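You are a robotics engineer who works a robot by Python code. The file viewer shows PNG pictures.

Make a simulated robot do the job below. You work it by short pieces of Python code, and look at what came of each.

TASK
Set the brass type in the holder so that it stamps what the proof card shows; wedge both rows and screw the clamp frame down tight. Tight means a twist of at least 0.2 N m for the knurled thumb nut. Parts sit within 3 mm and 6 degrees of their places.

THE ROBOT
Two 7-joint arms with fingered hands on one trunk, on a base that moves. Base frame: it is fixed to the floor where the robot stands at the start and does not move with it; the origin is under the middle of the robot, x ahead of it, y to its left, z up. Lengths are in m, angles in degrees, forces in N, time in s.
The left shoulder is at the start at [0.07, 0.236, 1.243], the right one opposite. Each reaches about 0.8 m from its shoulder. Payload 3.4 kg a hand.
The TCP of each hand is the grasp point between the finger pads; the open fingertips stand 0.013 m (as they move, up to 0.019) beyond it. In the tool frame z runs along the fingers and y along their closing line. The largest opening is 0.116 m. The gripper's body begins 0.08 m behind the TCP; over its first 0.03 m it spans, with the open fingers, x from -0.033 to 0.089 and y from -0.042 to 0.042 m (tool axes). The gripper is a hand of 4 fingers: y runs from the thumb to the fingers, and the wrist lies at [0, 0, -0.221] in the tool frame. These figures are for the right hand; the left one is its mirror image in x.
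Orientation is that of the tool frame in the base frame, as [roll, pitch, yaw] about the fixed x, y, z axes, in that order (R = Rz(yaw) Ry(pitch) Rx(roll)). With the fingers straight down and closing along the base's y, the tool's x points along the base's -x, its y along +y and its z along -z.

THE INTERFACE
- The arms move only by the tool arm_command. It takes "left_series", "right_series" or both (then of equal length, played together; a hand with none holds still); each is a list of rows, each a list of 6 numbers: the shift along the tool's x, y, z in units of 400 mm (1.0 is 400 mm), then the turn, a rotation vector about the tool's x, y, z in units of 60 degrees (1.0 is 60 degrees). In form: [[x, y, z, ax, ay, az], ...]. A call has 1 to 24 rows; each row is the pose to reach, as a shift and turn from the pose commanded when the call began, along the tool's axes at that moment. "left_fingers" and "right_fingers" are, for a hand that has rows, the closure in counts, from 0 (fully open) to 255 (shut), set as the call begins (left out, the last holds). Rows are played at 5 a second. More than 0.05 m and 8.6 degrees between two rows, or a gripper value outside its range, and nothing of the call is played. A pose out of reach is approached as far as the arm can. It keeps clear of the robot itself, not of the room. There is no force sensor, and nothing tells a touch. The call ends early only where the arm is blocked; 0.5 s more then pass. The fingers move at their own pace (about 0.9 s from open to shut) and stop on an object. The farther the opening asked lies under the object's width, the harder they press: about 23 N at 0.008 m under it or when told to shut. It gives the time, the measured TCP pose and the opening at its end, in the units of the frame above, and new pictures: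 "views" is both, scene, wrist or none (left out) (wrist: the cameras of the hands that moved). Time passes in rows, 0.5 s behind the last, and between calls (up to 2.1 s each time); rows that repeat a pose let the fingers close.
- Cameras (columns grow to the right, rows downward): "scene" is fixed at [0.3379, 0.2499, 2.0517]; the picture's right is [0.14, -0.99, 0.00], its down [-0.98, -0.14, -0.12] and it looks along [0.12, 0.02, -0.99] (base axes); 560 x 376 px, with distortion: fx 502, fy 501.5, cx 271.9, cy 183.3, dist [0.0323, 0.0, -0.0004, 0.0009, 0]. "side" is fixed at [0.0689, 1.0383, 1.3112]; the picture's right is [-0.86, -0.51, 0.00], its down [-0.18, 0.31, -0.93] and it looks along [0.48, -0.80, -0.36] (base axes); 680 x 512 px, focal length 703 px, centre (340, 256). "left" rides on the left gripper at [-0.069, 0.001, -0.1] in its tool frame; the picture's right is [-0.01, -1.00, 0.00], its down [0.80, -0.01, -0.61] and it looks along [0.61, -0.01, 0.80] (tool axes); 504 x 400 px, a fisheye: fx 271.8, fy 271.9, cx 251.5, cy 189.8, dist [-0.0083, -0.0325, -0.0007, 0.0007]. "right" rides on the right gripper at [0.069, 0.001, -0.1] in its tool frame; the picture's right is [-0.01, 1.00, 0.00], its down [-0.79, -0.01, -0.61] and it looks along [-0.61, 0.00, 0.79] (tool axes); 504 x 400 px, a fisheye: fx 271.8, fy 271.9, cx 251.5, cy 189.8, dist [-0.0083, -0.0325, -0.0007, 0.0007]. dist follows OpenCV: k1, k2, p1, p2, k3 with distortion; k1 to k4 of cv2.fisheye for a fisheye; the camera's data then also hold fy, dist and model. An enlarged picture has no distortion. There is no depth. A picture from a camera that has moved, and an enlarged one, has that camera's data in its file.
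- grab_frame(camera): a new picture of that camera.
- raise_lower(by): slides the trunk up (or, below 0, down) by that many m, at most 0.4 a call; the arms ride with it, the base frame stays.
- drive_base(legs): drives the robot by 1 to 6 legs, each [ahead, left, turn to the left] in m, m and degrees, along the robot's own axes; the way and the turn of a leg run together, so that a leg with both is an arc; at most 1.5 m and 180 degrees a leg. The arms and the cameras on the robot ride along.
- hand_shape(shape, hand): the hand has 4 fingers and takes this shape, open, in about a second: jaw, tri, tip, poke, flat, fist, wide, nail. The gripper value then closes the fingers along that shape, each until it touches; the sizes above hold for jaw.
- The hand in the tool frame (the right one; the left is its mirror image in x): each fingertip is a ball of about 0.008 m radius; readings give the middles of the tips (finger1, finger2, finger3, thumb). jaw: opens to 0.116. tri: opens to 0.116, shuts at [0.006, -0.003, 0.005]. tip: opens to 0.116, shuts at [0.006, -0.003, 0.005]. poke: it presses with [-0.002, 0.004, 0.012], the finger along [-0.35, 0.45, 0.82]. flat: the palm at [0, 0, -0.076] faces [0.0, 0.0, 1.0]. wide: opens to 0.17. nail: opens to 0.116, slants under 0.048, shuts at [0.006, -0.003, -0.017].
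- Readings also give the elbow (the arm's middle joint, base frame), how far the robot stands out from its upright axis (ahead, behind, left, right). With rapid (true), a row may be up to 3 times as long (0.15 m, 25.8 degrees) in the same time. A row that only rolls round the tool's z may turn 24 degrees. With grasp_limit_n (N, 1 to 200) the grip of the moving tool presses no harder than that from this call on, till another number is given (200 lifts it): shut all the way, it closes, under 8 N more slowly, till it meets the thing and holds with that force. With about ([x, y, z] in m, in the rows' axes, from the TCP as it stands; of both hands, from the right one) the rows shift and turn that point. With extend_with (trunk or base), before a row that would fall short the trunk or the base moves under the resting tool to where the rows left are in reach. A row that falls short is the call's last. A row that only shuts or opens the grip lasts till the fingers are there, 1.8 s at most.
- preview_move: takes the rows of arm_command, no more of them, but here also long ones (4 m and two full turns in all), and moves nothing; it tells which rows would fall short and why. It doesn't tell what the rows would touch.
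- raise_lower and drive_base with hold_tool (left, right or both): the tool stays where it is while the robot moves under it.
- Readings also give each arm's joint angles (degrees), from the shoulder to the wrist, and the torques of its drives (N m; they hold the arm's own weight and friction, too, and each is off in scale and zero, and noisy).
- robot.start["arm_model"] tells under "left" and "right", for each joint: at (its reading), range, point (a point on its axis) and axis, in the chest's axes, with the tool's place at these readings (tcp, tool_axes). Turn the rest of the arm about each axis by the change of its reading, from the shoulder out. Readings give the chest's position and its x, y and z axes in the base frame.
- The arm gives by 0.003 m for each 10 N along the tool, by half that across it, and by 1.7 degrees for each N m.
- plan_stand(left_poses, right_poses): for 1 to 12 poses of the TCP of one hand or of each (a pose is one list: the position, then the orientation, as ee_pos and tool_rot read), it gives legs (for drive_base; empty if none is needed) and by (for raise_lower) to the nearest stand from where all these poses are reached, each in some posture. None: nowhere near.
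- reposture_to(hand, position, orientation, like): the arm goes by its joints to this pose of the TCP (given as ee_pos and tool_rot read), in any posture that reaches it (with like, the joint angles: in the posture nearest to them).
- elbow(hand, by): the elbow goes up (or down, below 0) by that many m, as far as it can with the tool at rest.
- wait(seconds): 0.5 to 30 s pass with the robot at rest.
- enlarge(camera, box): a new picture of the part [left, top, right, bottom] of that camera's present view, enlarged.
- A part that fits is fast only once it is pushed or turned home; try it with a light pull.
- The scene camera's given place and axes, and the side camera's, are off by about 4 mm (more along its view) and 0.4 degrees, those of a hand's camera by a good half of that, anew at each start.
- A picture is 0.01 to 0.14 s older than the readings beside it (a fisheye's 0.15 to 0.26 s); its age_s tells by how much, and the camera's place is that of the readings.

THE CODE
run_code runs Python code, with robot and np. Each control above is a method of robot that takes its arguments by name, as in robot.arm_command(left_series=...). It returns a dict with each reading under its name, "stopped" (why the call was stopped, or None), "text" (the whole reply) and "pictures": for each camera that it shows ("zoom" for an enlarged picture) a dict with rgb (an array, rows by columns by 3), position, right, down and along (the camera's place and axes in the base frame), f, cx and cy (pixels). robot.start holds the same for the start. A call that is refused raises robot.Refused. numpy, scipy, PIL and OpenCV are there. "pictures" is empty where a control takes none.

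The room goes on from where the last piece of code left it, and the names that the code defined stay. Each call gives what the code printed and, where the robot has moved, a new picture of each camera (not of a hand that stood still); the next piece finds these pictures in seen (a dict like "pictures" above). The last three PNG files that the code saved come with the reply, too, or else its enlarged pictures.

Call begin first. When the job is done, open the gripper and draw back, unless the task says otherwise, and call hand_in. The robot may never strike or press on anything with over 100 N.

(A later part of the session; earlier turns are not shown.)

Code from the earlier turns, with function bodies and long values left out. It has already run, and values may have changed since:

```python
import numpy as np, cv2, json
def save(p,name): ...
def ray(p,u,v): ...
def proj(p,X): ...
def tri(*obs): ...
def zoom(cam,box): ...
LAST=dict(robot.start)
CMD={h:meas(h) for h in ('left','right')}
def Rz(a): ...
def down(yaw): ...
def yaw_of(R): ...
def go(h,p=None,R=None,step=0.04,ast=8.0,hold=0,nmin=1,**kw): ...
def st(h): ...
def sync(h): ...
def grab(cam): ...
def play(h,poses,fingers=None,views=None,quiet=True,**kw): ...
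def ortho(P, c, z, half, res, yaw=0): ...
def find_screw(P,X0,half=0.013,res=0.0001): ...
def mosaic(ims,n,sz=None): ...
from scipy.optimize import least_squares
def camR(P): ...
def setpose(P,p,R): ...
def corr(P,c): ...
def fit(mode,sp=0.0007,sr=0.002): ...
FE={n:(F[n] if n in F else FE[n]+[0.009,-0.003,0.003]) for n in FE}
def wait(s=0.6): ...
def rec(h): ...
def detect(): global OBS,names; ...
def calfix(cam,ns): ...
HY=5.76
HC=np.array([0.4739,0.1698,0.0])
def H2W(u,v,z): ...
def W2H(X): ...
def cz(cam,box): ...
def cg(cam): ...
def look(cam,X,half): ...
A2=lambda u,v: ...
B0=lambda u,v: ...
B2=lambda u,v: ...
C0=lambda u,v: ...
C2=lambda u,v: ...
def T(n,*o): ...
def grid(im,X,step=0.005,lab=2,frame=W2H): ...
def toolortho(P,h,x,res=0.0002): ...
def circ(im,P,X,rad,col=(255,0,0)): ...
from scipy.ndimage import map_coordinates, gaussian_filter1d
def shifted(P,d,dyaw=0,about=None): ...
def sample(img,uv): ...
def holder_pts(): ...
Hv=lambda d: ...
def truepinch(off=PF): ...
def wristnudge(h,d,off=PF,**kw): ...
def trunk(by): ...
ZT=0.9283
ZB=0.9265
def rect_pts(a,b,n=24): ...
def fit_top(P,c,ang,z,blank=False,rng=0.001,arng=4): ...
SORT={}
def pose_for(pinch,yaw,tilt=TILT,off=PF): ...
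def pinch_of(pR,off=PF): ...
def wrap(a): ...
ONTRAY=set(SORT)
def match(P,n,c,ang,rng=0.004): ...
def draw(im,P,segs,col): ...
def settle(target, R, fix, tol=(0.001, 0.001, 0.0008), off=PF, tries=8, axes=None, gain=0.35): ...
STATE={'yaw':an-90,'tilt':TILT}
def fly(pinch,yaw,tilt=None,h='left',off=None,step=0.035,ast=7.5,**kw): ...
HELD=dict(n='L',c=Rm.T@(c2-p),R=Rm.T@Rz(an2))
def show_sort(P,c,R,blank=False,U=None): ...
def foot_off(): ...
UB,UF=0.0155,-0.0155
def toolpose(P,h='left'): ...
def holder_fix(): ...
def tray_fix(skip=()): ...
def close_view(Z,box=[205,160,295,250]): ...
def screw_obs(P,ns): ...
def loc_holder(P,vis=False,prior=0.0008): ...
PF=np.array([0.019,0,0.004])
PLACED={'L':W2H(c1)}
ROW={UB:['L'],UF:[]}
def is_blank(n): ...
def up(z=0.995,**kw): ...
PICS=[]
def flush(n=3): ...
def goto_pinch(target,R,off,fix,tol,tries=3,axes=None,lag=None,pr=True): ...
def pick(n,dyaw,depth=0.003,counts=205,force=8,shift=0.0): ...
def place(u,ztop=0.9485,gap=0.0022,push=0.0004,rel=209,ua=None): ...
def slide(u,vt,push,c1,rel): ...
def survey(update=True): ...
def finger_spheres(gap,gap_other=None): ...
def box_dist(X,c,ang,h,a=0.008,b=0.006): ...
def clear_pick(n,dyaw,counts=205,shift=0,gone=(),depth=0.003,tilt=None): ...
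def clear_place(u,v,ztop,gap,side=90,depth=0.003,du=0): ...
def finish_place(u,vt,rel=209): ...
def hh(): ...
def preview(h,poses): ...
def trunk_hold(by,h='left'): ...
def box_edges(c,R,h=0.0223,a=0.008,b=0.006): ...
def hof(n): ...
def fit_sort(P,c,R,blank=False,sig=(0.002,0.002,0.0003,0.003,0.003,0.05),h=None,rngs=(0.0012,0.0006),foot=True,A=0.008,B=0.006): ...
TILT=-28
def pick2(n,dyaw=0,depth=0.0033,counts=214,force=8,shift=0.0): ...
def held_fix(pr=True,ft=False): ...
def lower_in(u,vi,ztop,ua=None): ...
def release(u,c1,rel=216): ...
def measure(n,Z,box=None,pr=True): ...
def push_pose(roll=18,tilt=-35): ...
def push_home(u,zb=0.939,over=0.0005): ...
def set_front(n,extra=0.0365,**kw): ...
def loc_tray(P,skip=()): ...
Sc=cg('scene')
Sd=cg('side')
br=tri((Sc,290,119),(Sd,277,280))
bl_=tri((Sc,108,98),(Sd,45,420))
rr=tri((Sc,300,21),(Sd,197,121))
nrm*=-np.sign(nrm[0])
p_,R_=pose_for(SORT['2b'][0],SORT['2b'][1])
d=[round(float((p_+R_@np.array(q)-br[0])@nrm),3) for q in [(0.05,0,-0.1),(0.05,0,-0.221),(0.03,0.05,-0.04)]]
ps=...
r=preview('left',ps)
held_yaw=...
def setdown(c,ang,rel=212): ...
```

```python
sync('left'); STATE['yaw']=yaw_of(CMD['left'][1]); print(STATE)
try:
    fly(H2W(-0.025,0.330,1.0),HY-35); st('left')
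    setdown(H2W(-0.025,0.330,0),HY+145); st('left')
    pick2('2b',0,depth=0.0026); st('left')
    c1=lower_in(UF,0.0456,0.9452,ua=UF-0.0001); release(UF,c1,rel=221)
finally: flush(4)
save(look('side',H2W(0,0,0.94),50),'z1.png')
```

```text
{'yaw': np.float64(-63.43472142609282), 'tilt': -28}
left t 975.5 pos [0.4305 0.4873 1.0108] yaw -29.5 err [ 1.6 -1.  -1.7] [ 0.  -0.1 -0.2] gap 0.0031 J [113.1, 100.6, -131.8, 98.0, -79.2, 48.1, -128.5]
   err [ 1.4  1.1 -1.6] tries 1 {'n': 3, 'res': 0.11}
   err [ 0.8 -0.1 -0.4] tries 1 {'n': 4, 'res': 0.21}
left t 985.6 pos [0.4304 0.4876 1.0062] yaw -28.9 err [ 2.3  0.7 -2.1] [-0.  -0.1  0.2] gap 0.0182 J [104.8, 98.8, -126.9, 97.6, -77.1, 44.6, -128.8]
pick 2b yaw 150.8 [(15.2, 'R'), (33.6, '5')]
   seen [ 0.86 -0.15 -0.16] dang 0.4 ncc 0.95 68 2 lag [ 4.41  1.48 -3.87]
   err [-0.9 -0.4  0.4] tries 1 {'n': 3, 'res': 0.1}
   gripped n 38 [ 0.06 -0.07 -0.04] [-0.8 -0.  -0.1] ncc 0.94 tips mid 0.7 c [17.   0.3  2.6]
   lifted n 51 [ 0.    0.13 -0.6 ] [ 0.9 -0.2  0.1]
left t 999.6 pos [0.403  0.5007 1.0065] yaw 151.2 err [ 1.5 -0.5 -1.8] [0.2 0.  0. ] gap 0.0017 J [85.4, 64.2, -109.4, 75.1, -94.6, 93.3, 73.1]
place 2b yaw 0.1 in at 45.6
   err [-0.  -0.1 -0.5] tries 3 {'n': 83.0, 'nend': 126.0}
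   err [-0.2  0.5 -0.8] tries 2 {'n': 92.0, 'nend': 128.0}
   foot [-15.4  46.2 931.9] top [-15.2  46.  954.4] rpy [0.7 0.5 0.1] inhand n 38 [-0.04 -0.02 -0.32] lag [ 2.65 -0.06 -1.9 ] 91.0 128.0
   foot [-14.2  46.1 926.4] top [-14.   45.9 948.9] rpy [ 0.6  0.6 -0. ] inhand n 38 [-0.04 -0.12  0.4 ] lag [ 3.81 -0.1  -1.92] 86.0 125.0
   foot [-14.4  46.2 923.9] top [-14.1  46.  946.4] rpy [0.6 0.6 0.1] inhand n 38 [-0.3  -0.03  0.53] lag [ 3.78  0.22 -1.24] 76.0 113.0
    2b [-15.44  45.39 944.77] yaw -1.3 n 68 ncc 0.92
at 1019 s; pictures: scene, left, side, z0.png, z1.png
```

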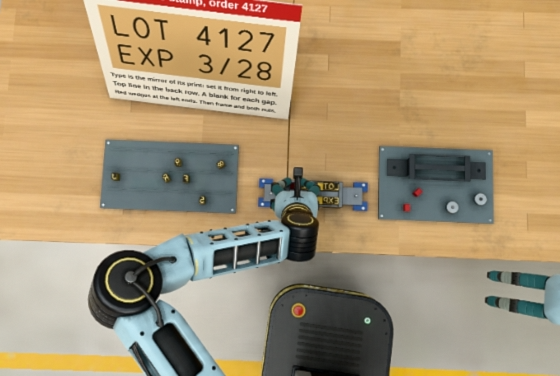

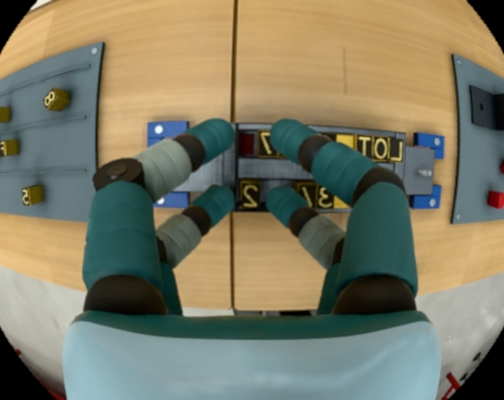

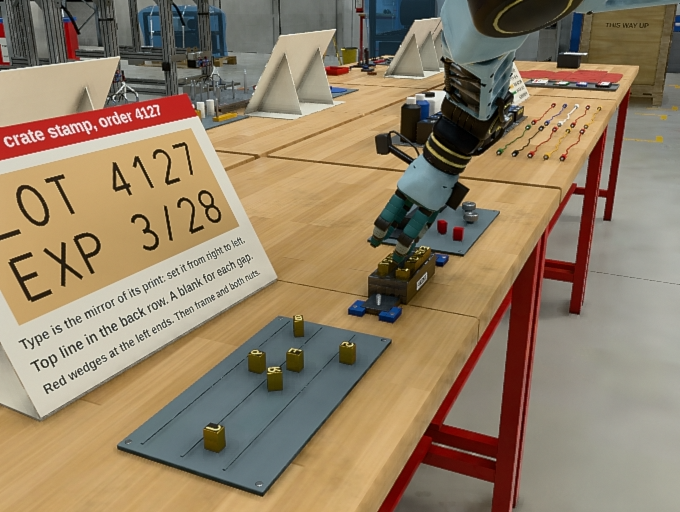

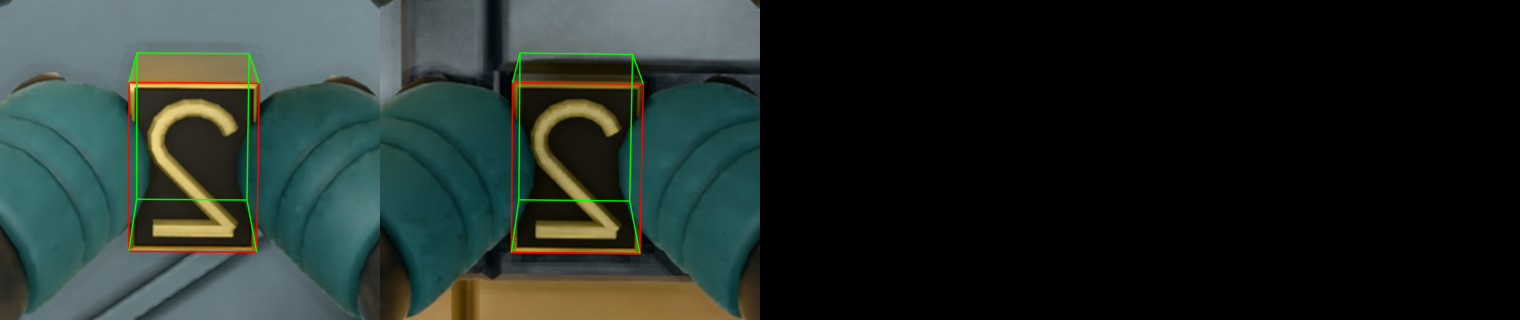

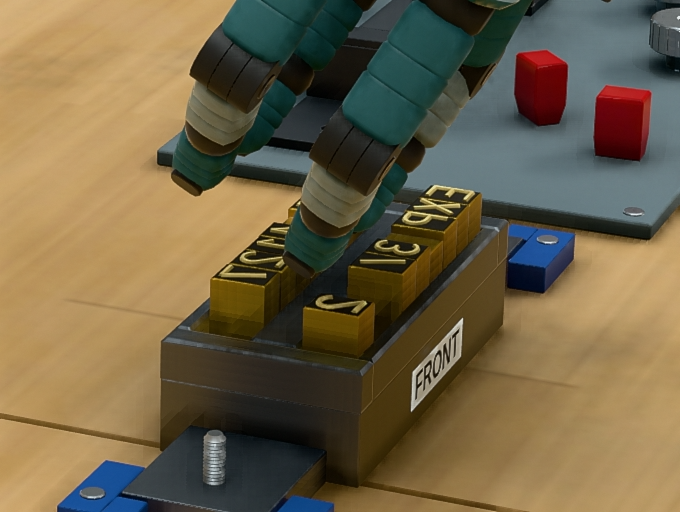

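```python
CMD['left']=(CMD['left'][0]+Rz(HY)@[0.0025,0,-0.0018],CMD['left'][1])
try: push_home(UF)
finally: flush(4)
save(look('side',H2W(0,0,0.94),50),'z1.png')
```

```text
err [ 0.2 -0.3  0.7] tries 2 {'n': 80.0, 'nend': 100.0}
   err [ 0.2  0.  -0.3] tries 1 {'n': 88.0, 'nend': 200.0}
    2b [-18.58  42.15 944.8 ] yaw -2.7 n 5 ncc 0.3
    ball [-15.2  52.1 945.6]
    2b [-12.8   10.74 944.82] yaw -0.7 n 8 ncc 0.26
    ball [-16.6  26.1 944.7]
    / [-15.43  10.42 944.83] yaw 0.7 n 54 ncc 0.97
    2b [-12.25  10.58 944.81] yaw 1.8 n 11 ncc 0.28
at 1037 s; pictures: scene, left, side, z0.png, z1.png
```

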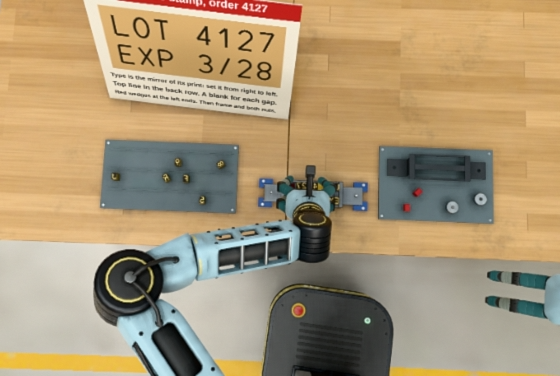

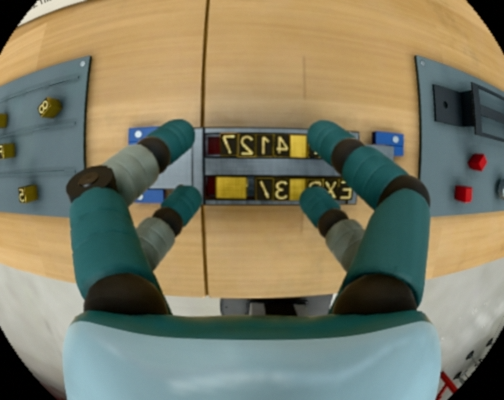

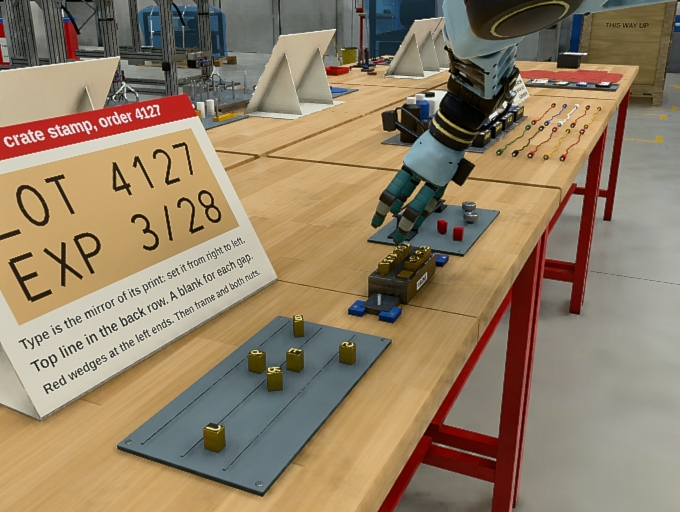

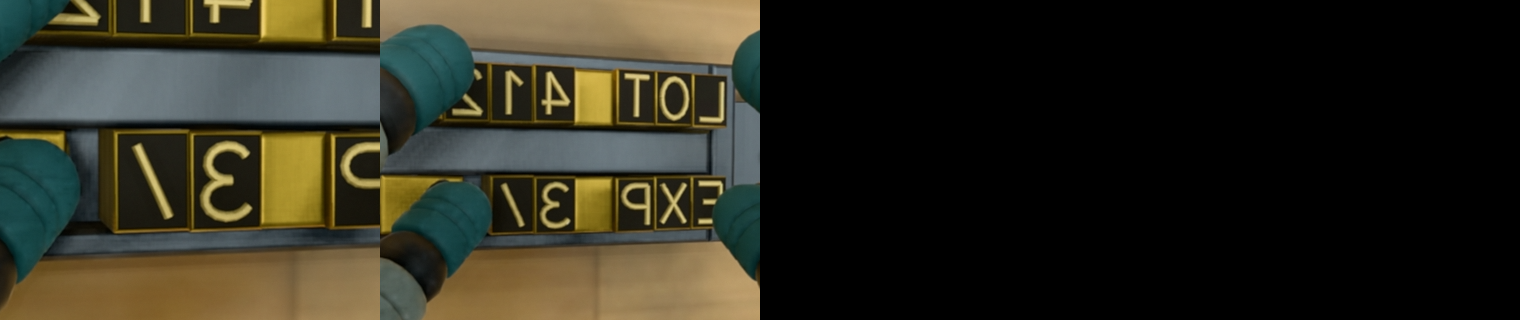

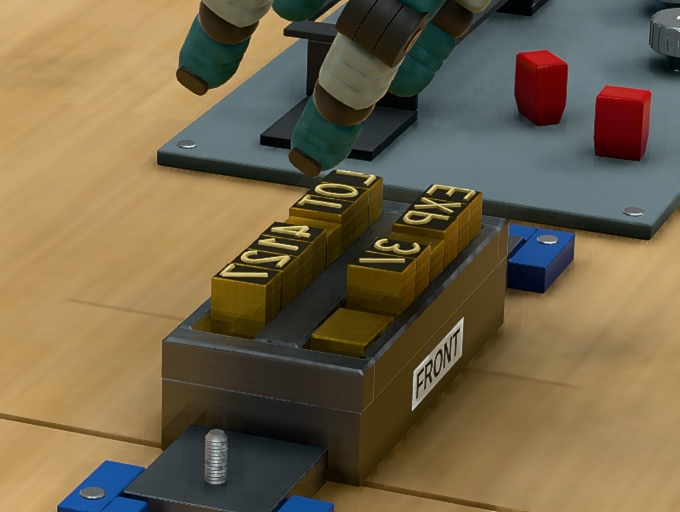

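```python
ROW[UF].remove('2b'); PLACED.pop('2b')
fly(H2W(-0.035,0.02,0.985),HY,-20,fingers=0); wait()
Z=cz('left',[100,10,400,310]); so=screw_obs(Z,['hBL','hFL','hBR','hFR']); print([(n,Hv(X-FE[n])) for n,X in so])
p,Rm,Z,info=holder_fix(); print(info); st('left'); print(LAST['left_joint torques'])
b=close_view(Z,[130,60,330,220])
o1,X=ortho(b,H2W(0,0.015,0),0.9343,(0.034,0.055),0.0001,HY)
save(grid(o1,X,0.002,2),'z0.png')
save(look('side',H2W(-0.01,0.035,0.935),25),'z1.png')
for n in ROW[UB]+ROW[UF]: measure(n,Z)
```

```text
[('hBL', array([-0.06, -0.14,  0.  ])), ('hFL', array([ 0.03, -0.15,  0.  ])), ('hBR', array([-0.05, -0.04,  0.  ]))]
{'n': 146.0, 'nend': 341.0}
left t 1038.7 pos [0.456  0.1884 0.9956] yaw 5.5 err [2.5 0.6 0.3] [-0.2 -0.2 -0.2] gap 0.1159 J [86.7, 51.4, -114.7, 118.7, -127.8, 64.1, -4.3]
[7.2, 0.02, 5.36, 1.45, -0.27, 0.0, 0.07]
    L [ 15.65 -49.08 944.8 ] yaw 0.1 n 54 ncc 0.97
    O [ 15.81 -37.22 944.82] yaw 0.3 n 57 ncc 0.97
    T [ 15.81 -25.17 944.81] yaw 0.3 n 55 ncc 0.97
    b2 [ 15.41 -12.2  942.85] yaw -0.3 n 30 ncc 1
    4 [ 15.63  -0.85 944.8 ] yaw 0.6 n 57 ncc 0.97
    1 [ 15.26  11.22 944.8 ] yaw 0.9 n 58 ncc 0.98
    2a [ 15.29  23.32 944.8 ] yaw 0.8 n 60 ncc 0.96
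    7 [ 15.52  35.78 944.79] yaw 0.6 n 66 ncc 0.97
    E [-15.17 -49.12 944.8 ] yaw 0.3 n 54 ncc 0.97
    X [-15.31 -37.33 944.81] yaw 0.3 n 60 ncc 0.96
    P [-15.76 -25.28 944.81] yaw 0.3 n 58 ncc 0.97
    b1 [-15.32 -12.8  942.8 ] yaw 0.2 n 17 ncc 1
    3 [-15.56  -1.15 944.82] yaw -0.4 n 53 ncc 0.97
    / [-15.27  10.74 944.82] yaw 0.3 n 29 ncc 0.97
at 1039 s; pictures: scene, left, side, z0.png, z1.png
```

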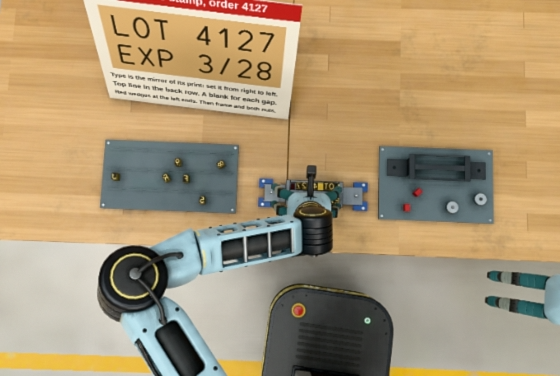

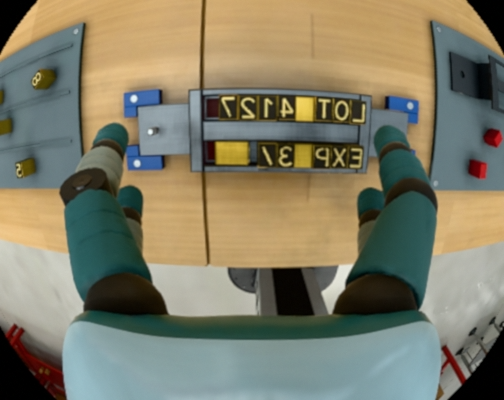

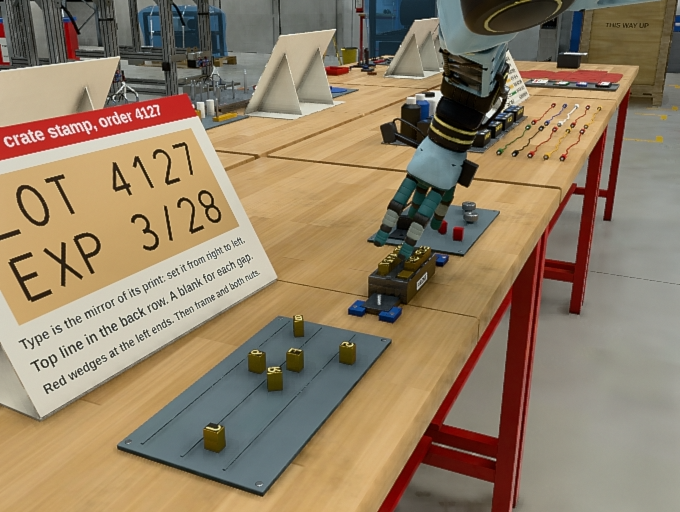

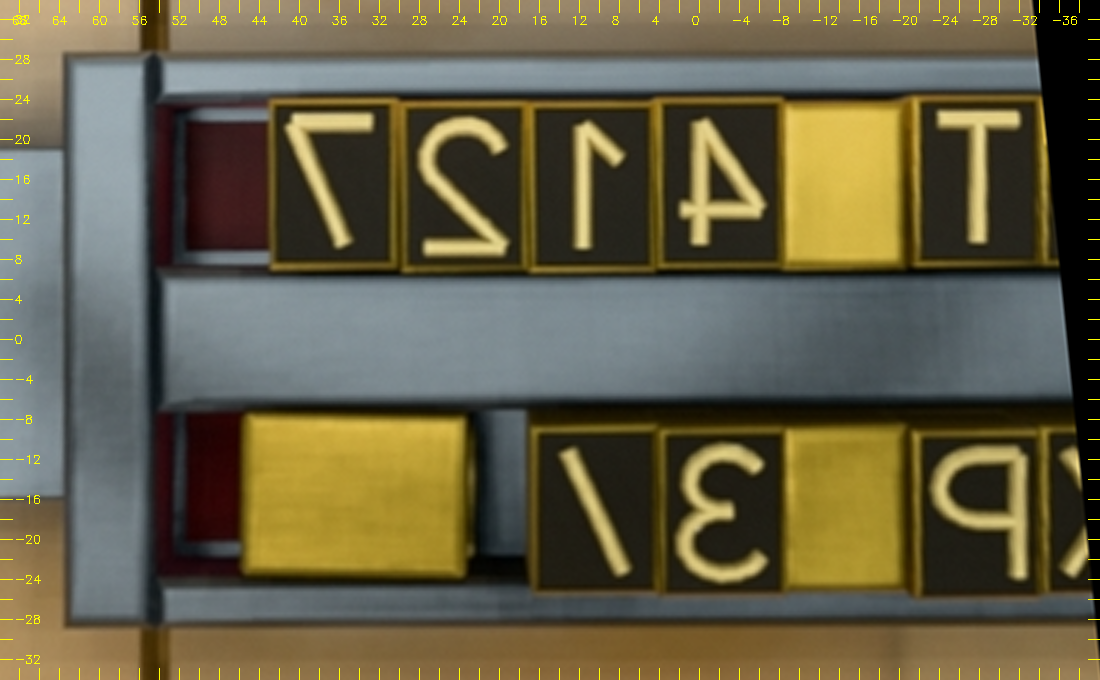

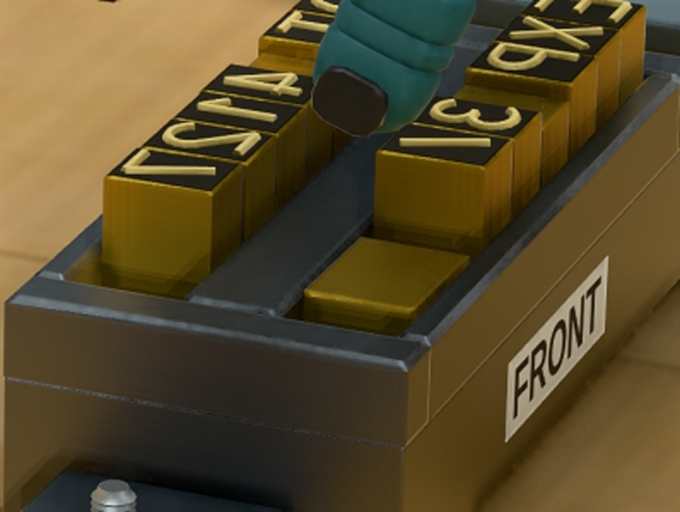

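```python
def holder_offset(Z):
    # locate by screws alone, then by outline alone
    so=screw_obs(Z,['hBL','hFL','hBR','hFR']); ab=np.array(Z['position'])
    def res(x): return np.r_[np.concatenate([(ab+x+(X-ab)*(FE[n][2]-ab[2]-x[2])/(X-ab)[2]-FE[n])[:2]/0.0001 for n,X in so]),x/0.001]
    x=least_squares(res,np.zeros(3),x_scale=0.001).x; Q=shifted(Z,x)
    pts,nr=holder_pts(); img=cv2.GaussianBlur(Q['rgb'].astype(np.float32),(0,0),0.7); t=np.arange(-0.003,0.00301,0.00005)
    uv=proj(Q,(pts[:,None]+nr[:,None]*t[None,:,None]).reshape(-1,3)).reshape(len(pts),len(t),2); c=sample(img,uv); g=gaussian_filter1d(c[...,0]-c[...,2],3,axis=1,order=1)
    j=g.argmax(1); ok=g.max(1)>1.2; h=np.array([W2H(q) for q in pts]); out={}
    for nm,m in dict(backL=(h[:,0]>0.028)&(h[:,1]>0),backR=(h[:,0]>0.028)&(h[:,1]<0),frontL=(h[:,0]<-0.028)&(h[:,1]>0),frontR=(h[:,0]<-0.028)&(h[:,1]<0),left=h[:,1]>0.063,right=h[:,1]<-0.063).items():
        if (m&ok).sum()>4: out[nm]=round(float(np.median(t[j][m&ok]))*1000,2)
    return len(so),out
print(holder_offset(cz('left',[100,10,430,310])))
fly(H2W(-0.03,0.0,1.01),HY,-20); wait(); print(holder_offset(cz('left',[100,10,400,310])))
fly(H2W(0.0,-0.01,1.01),HY+90,-15); wait(); print(holder_offset(cz('left',[100,5,400,305])))
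for c in (60,30):
    go('left',fingers=c); wait(); 
    Zt=cz('left',[40,90,260,310]); pt,Rt=toolpose(Zt); print(c,LAST['left_fingertips'])
    if c==60: i1=Zt['rgb']; Za=Zt
save(np.hstack([i1,Zt['rgb']]),'z0.png'); Zb=Zt
```

```text
(3, {'backL': -0.15, 'backR': -0.2, 'frontL': -0.2, 'frontR': -0.15, 'left': -1.1, 'right': 0.75})
(4, {'backL': -0.3, 'backR': -0.15, 'frontL': -0.1, 'frontR': -0.1, 'left': -1.22, 'right': 0.85})
(2, {'backL': -0.25, 'backR': -0.1, 'frontL': 0.0, 'frontR': -0.15, 'left': -0.9, 'right': 0.78})
60 [[-0.0192, 0.053, 0.0046], [0.0187, 0.0524, 0.0053], [0.0185, -0.0522, 0.0045], [-0.0189, -0.0517, 0.0051]]
30 [[-0.019, 0.0587, 0.0054], [0.0189, 0.0596, 0.0049], [0.019, -0.0596, 0.0046], [-0.0192, -0.0598, 0.0052]]
at 1047 s; pictures: scene, left, side, z0.png
```

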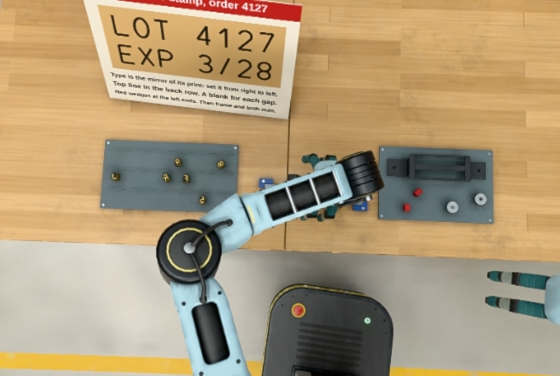

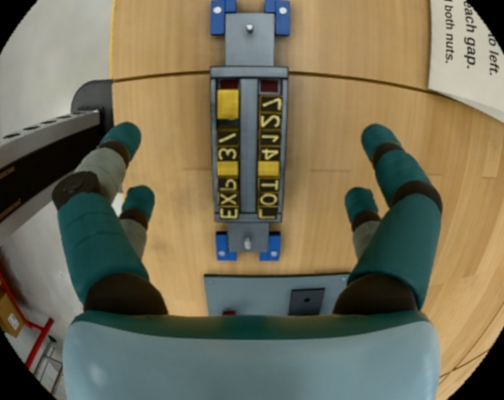

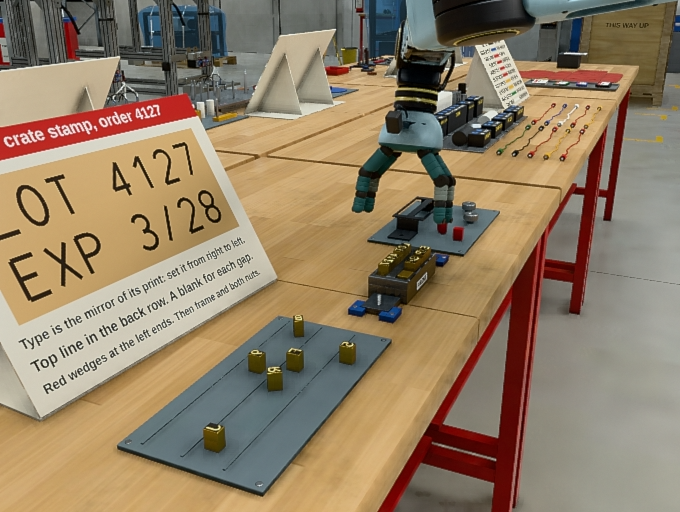

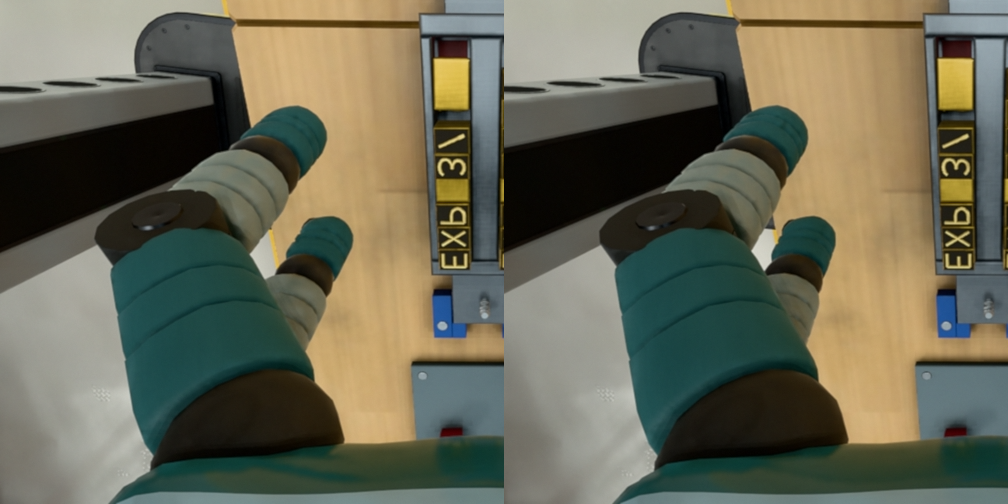

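```python
HC=HC+Rz(HY)@[0,-0.00095,0]
for Zt,pts in ((Za,[(328,240),(305,283),(278,330)]),(Zb,[(306,240),(286,283),(262,330)])):
    pt,Rt=toolpose(Zt)
    for u,v in pts:
        o,d=ray(Zt,u,v); o=Rt.T@(o-pt); d=Rt.T@d; print(((o+d*(0.019-o[0])/d[0])*1000).round(1),end=' ')
    print()
T8=-9
fly(H2W(UF,0.0115,0.975),HY+90,T8,fingers=205); go('left',fingers=214)
p,Rm,Z,info=holder_fix(); q,sc,inf=measure('/',Z); measure('1',Z); measure('3',Z); PLACED['/']=q; print(LAST['left_fingertips'])
R=CMD['left'][1]; ft=LAST['left_fingertips']
# inner finger = tool -y at this yaw; put its ball centre 6.8 mm from the slash's back face
PI=np.array([0.019,ft[2][1],0.0047]); print(Hv(R[:,1]/1000))
p,Rm,Z,ea=goto_pinch(H2W(q[0]+0.008+0.0068,q[1],0.9545),R,PI,holder_fix,(0.0004,0.0007,0.001),axes=Rz(HY),lag=p-CMD['left'][0],tries=5)
lag0=p-CMD['left'][0]; PICS.append(zoom('left',[190,140,310,260])['rgb'])
for z in (0.950,0.947,0.945,0.943):
    go('left',CMD['left'][0]+[0,0,z-W2H(CMD['left'][0]+lag0+R@PI)[2]],step=0.002)
    p,Rm,Z,info=holder_fix(); print(z,(W2H(p+Rm@PI)*1000).round(1),'extra lag',Hv(p-CMD['left'][0]-lag0),LAST['left_fingertips'][1:3])
PICS.append(zoom('left',[190,140,310,260])['rgb']); flush(2)
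save(look('side',H2W(-0.01,0.02,0.94),30),'z1.png')
```

```text
[19.  52.7  5. ] [ 19.   53.4 -14.7] [ 19.   54.5 -31.8] 
[19.  59.8  4.9] [ 19.   58.9 -14.8] [ 19.   58.7 -31.8] 
    / [-14.98  10.83 944.82] yaw 0.5 n 61 ncc 0.97
    1 [ 15.53  11.37 944.8 ] yaw 0.5 n 54 ncc 0.97
    3 [-15.2   -1.04 944.8 ] yaw 0.3 n 68 ncc 0.94
[[-0.0187, 0.0172, 0.005], [0.0192, 0.0178, 0.0047], [0.0189, -0.0173, 0.0036], [-0.0192, -0.0173, 0.0054]]
[-1. -0.  0.]
   err [0.1 0.6 0. ] tries 2 {'n': 87.0, 'nend': 226.0}
0.95 [  0.2  12.2 951. ] extra lag [0.25 0.73 1.13] [[0.0192, 0.0178, 0.0047], [0.0189, -0.0173, 0.0036]]
0.947 [ -0.7  11.7 946.9] extra lag [-0.6   0.34  0.04] [[0.0192, 0.0178, 0.0047], [0.0193, -0.018, 0.0049]]
0.945 [ -0.7  12.4 945. ] extra lag [-0.63  0.98  0.16] [[0.0192, 0.0178, 0.0047], [0.0184, -0.0174, 0.004]]
0.943 [ -1.4  12.3 944. ] extra lag [-1.28  0.94  1.13] [[0.0192, 0.0178, 0.0047], [0.0194, -0.017, 0.004]]
at 1057 s; pictures: scene, left, side, z0.png, z1.png
```

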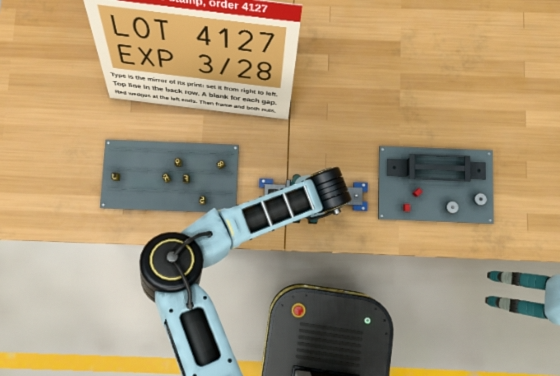

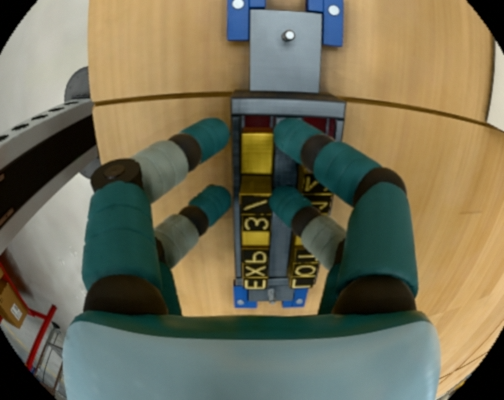

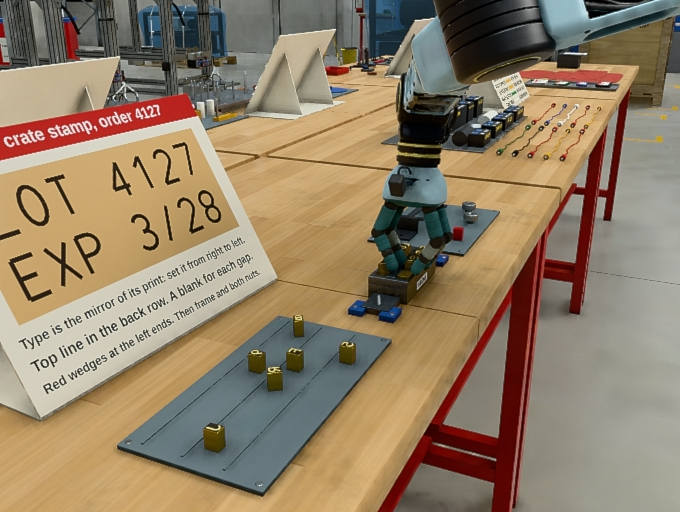

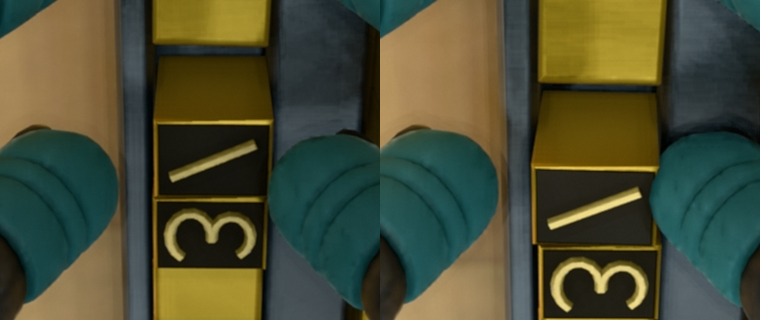

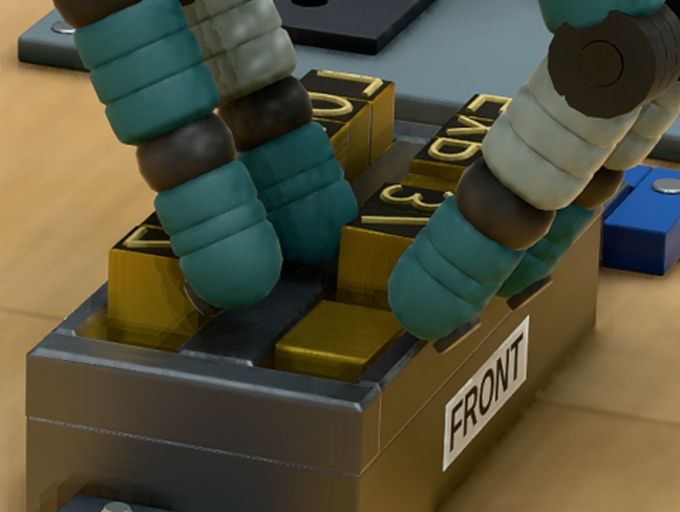

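```python
go('left',CMD['left'][0]+Rz(HY)@[-0.0003,-0.0009,-0.0012],nmin=2)
p,Rm,Z,info=holder_fix(); print((W2H(p+Rm@PI)*1000).round(1),'extra lag',Hv(p-CMD['left'][0]-lag0))
go('left',fingers=255,grasp_limit_n=8); p,Rm,Z,info=holder_fix(); print(LAST['left_fingertips'],(W2H(p+Rm@PF)*1000).round(1))
q,sc,inf=measure('/',Z); PICS.append(zoom('left',[190,140,310,260])['rgb'])
HELD.update(n='/',c=Rm.T@(H2W(*q)-p),R=Rm.T@Rz(HY))
for dz in (0.003,0.004):
    go('left',CMD['left'][0]+[0,0,dz],step=0.001); p,Rm,b,c1,R1,inf=held_fix(); PICS.append(show_sort(b,c1,R1))
flush(3); save(look('side',H2W(-0.01,0.02,0.94),30),'z1.png')
```

```text
[ -1.5  12.2 943.8] extra lag [-1.22  1.68  1.99]
[[-0.0189, 0.0065, 0.0041], [0.0195, 0.0101, 0.0052], [0.0179, -0.0172, 0.0038], [-0.0189, -0.004, 0.0043]] [-18.8  12.  944.1]
    / [-15.25  10.8  944.81] yaw 0.8 n 31 ncc 0.93
   foot [-14.8  10.6 922.8] top [-14.7  10.6 945.3] rpy [0.1 0.3 0.6] inhand n 32 [-0.01 -0.13 -0.68] lag [2.14 0.8  0.27] 70.0 225.0
   foot [-14.8  10.4 927.6] top [-14.7  10.4 950.1] rpy [0.  0.2 1.2] inhand n 22 [-0.03  0.07 -0.13] lag [2.16 0.46 0.51] 73.0 226.0
at 1063 s; pictures: scene, left, side, z0.png, z1.png
```

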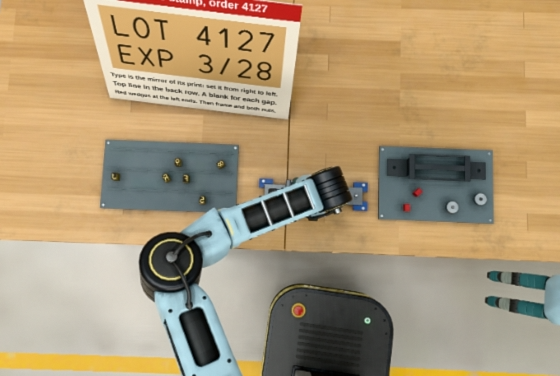

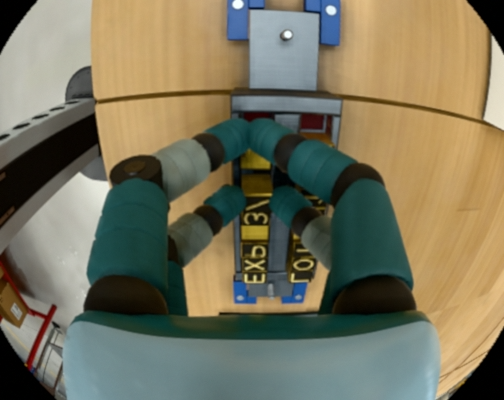

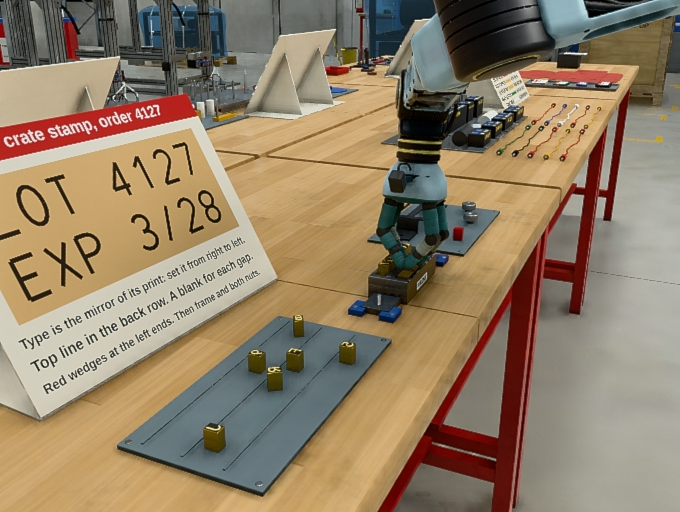

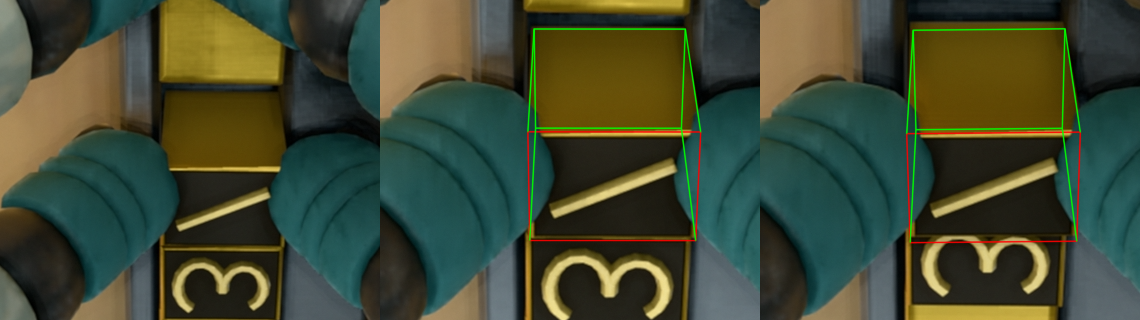

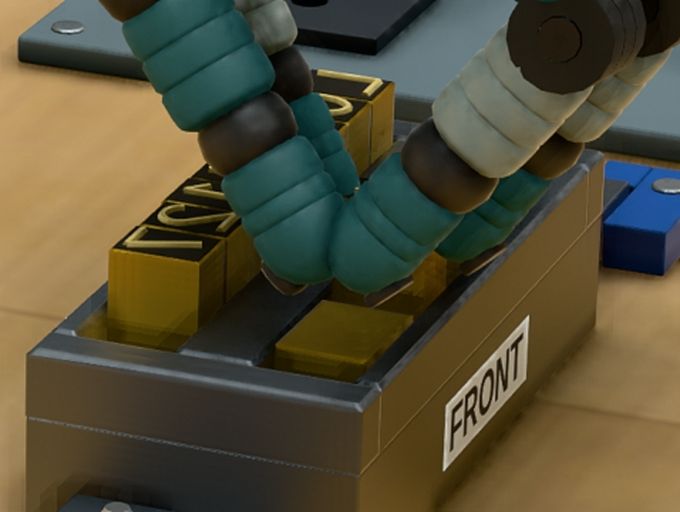

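```python
ROW[UF].remove('/'); PLACED.pop('/')
go('left',CMD['left'][0]+Rz(HY)@[0,0.001,0.008],step=0.0015)
go('left',CMD['left'][0]+Rz(HY)@[0,0.002,0.016],step=0.003)
p,Rm,b,c1,R1,inf=held_fix(ft=True); PICS.append(show_sort(b,c1,R1)); HELD.update(c=Rm.T@(c1-p),R=Rm.T@R1)
if inf['n']>25 and abs(inf['dx'][2])<1.0:
    c=H2W(0.012,0.207,0); R=CMD['left'][1]; off=foot_off()
    fly(np.r_[c[:2],0.975],STATE['yaw'],step=0.012); fly(np.r_[c[:2],0.945],STATE['yaw'],step=0.006)
    p,Rm,Z,ea=goto_pinch(np.r_[c[:2],0.912],R,off,tray_fix,(0.003,0.003,0.003))
    p,Rm,Z,ea=goto_pinch(np.r_[c[:2],0.9056],R,off,tray_fix,(0.003,0.003,0.0008),lag=p-CMD['left'][0],tries=2)
    top=p+Rm@HELD['c']; top[2]=ZT; PICS.append(zoom('left',[190,140,310,260])['rgb'])
    go('left',fingers=255,grasp_limit_n=2,hold=1); go('left',fingers=205); wait(0.5); go('left',CMD['left'][0]+[0,0,0.025],step=0.008)
    SORT['/']=[top,HY]; ONTRAY.add('/'); up()
flush(3)
```

```text
foot [-14.9  13.6 951.9] top [-14.8  13.3 974.4] rpy [0.8 0.1 0.4] inhand n 51 [0.08 0.4  0.42] lag [ 1.9  -0.    0.22] 79.0 225.0
   err [1.4 0.7 2.9] tries 1 {'n': 2, 'res': 0.11}
   err [ 0.1 -0.1 -0.2] tries 1 {'n': 2, 'res': 0.1}
at 1080 s; pictures: scene, left, side, z0.png
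```

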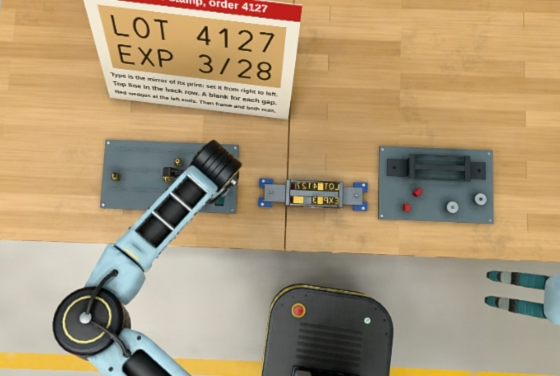

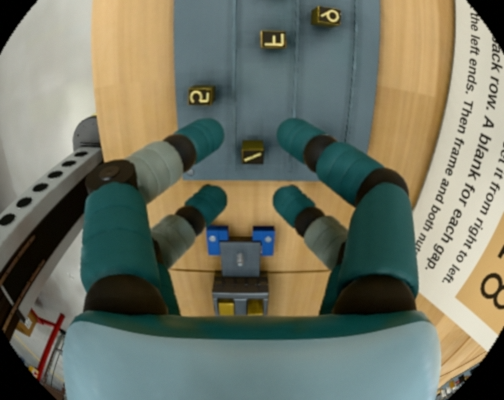

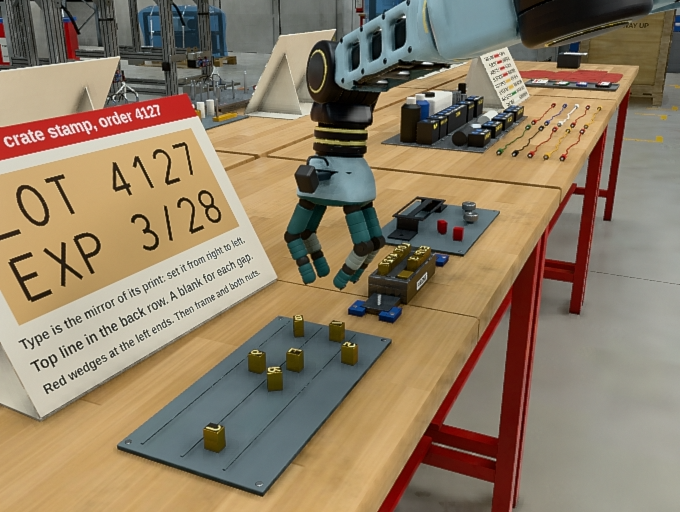

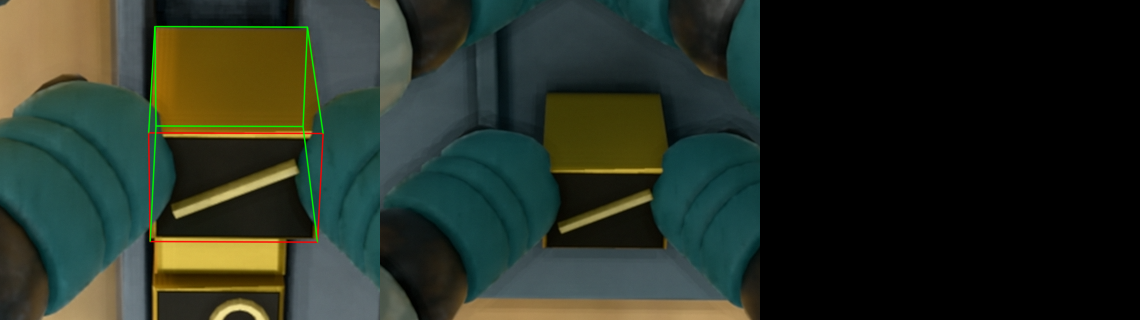

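```python
fly(H2W(UF-0.038,0.069,0.985),HY,0,fingers=60); wait(); R=down(HY); ft=LAST['left_fingertips']; print(ft)
PRb=np.array([-0.019,-0.0522,0.005])
p,Rm,Z,ea=goto_pinch(H2W(UF,0.0172,0.957),R,PRb,holder_fix,(0.001,0.001,0.002),axes=Rz(HY))
p,Rm,Z,ea=goto_pinch(H2W(UF-0.0001,0.0172,0.9425),R,PRb,holder_fix,(0.0004,0.0006,0.001),axes=Rz(HY),lag=p-CMD['left'][0],tries=5)
lag=p-CMD['left'][0]
def ballpath(path,u=UF-0.0001):
    r=play('left',[(H2W(u,v,z)-R@PRb-lag,R) for v,z in path])
    p,Rm,Z,info=holder_fix(); print('ball',(W2H(p+Rm@PRb)*1000).round(1),'extra lag',Hv(p-CMD['left'][0]-lag),LAST['left_fingertips'][3],info)
    uv=proj(cg('left'),H2W(UF,0.035,0.935))[0]
    PICS.append(zoom('left',[uv[0]-70,uv[1]-55,uv[0]+70,uv[1]+85])['rgb']); PICS.append(look('side',H2W(-0.012,0.035,0.938),22)['rgb']); return p,Rm,Z
p,Rm,Z=ballpath([(0.0172,0.9405),(0.018,0.939),(0.019,0.9375),(0.020,0.936),(0.021,0.9345),(0.022,0.933),(0.0225,0.932),(0.0235,0.932),(0.0245,0.932)])
flush(2)
```

```text
[[-0.019, 0.0521, 0.0043], [0.0188, 0.0519, 0.0048], [0.0188, -0.0516, 0.0044], [-0.0188, -0.0524, 0.0055]]
   err [ 0.7 -0.9  1. ] tries 2 {'n': 81.0, 'nend': 221.0}
   err [-0.2  0.5 -0.4] tries 1 {'n': 65.0, 'nend': 221.0}
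ball [-16.7  24.4 931. ] extra lag [-1.23 -0.17 -0.84] [-0.0188, -0.0524, 0.0055] {'n': 43.0, 'nend': 214.0}
at 1091 s; pictures: scene, left, side, z0.png
```

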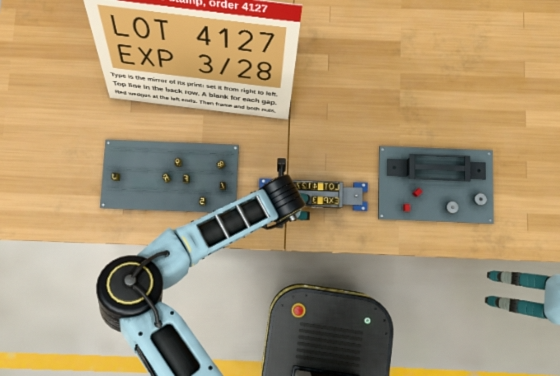

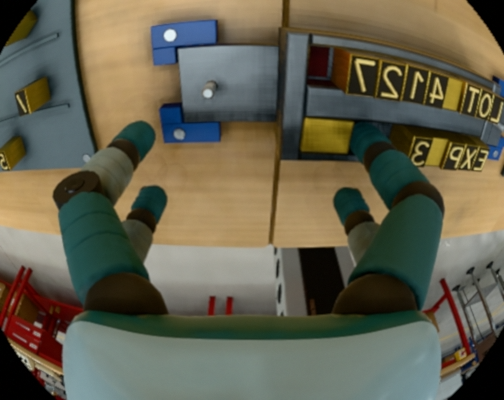

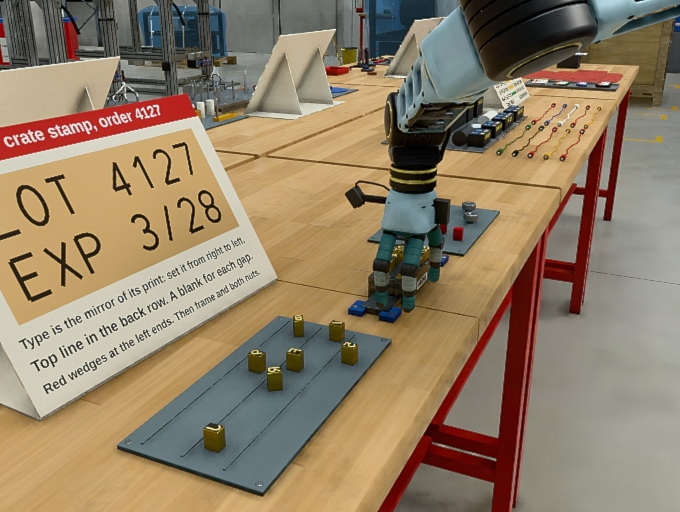

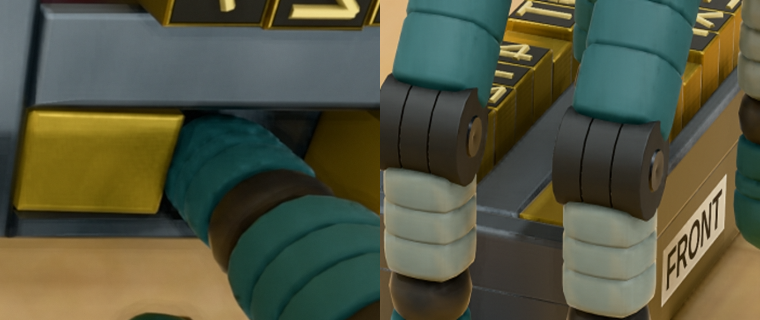

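```python
def arc(th,r=6.4,L=22.8,s0=3.0):
    t=np.radians(th); a=np.array([-np.cos(t),np.sin(t)]); n=np.array([np.sin(t),np.cos(t)])
    s=s0+7.5*t; T_=np.array([54.4,12*np.cos(t)])
    if s<=12: C=T_+L*a-s*n+r*a
    else:
        ph=(s-12)/7.5; C=T_+L*a-12*n+r*(a*np.cos(ph)-n*np.sin(ph))
    return C[0]/1000,0.9223+C[1]/1000
print([np.round(np.array(arc(t))*1000,1) for t in range(0,91,10)])
p,Rm,Z=ballpath([arc(t) for t in (0,0,3,6,9,12,15,18,21,24,27,30)],u=UF+0.0003)
flush(2)
```

```text
[array([ 25.2, 931.3]), array([ 24.9, 934.9]), array([ 25. , 938.3]), array([ 25.6, 941.3]), array([ 26.7, 944. ]), array([ 28.3, 946.2]), array([ 30.4, 948.2]), array([ 33. , 949.7]), array([ 36.3, 950.7]), array([ 40.1, 951.1])]
ball [-14.9  26.7 940.8] extra lag [ 0.18  1.02 -0.48] [-0.0178, -0.0521, 0.0047] {'n': 51.0, 'nend': 210.0}
at 1094 s; pictures: scene, left, side, z0.png
```

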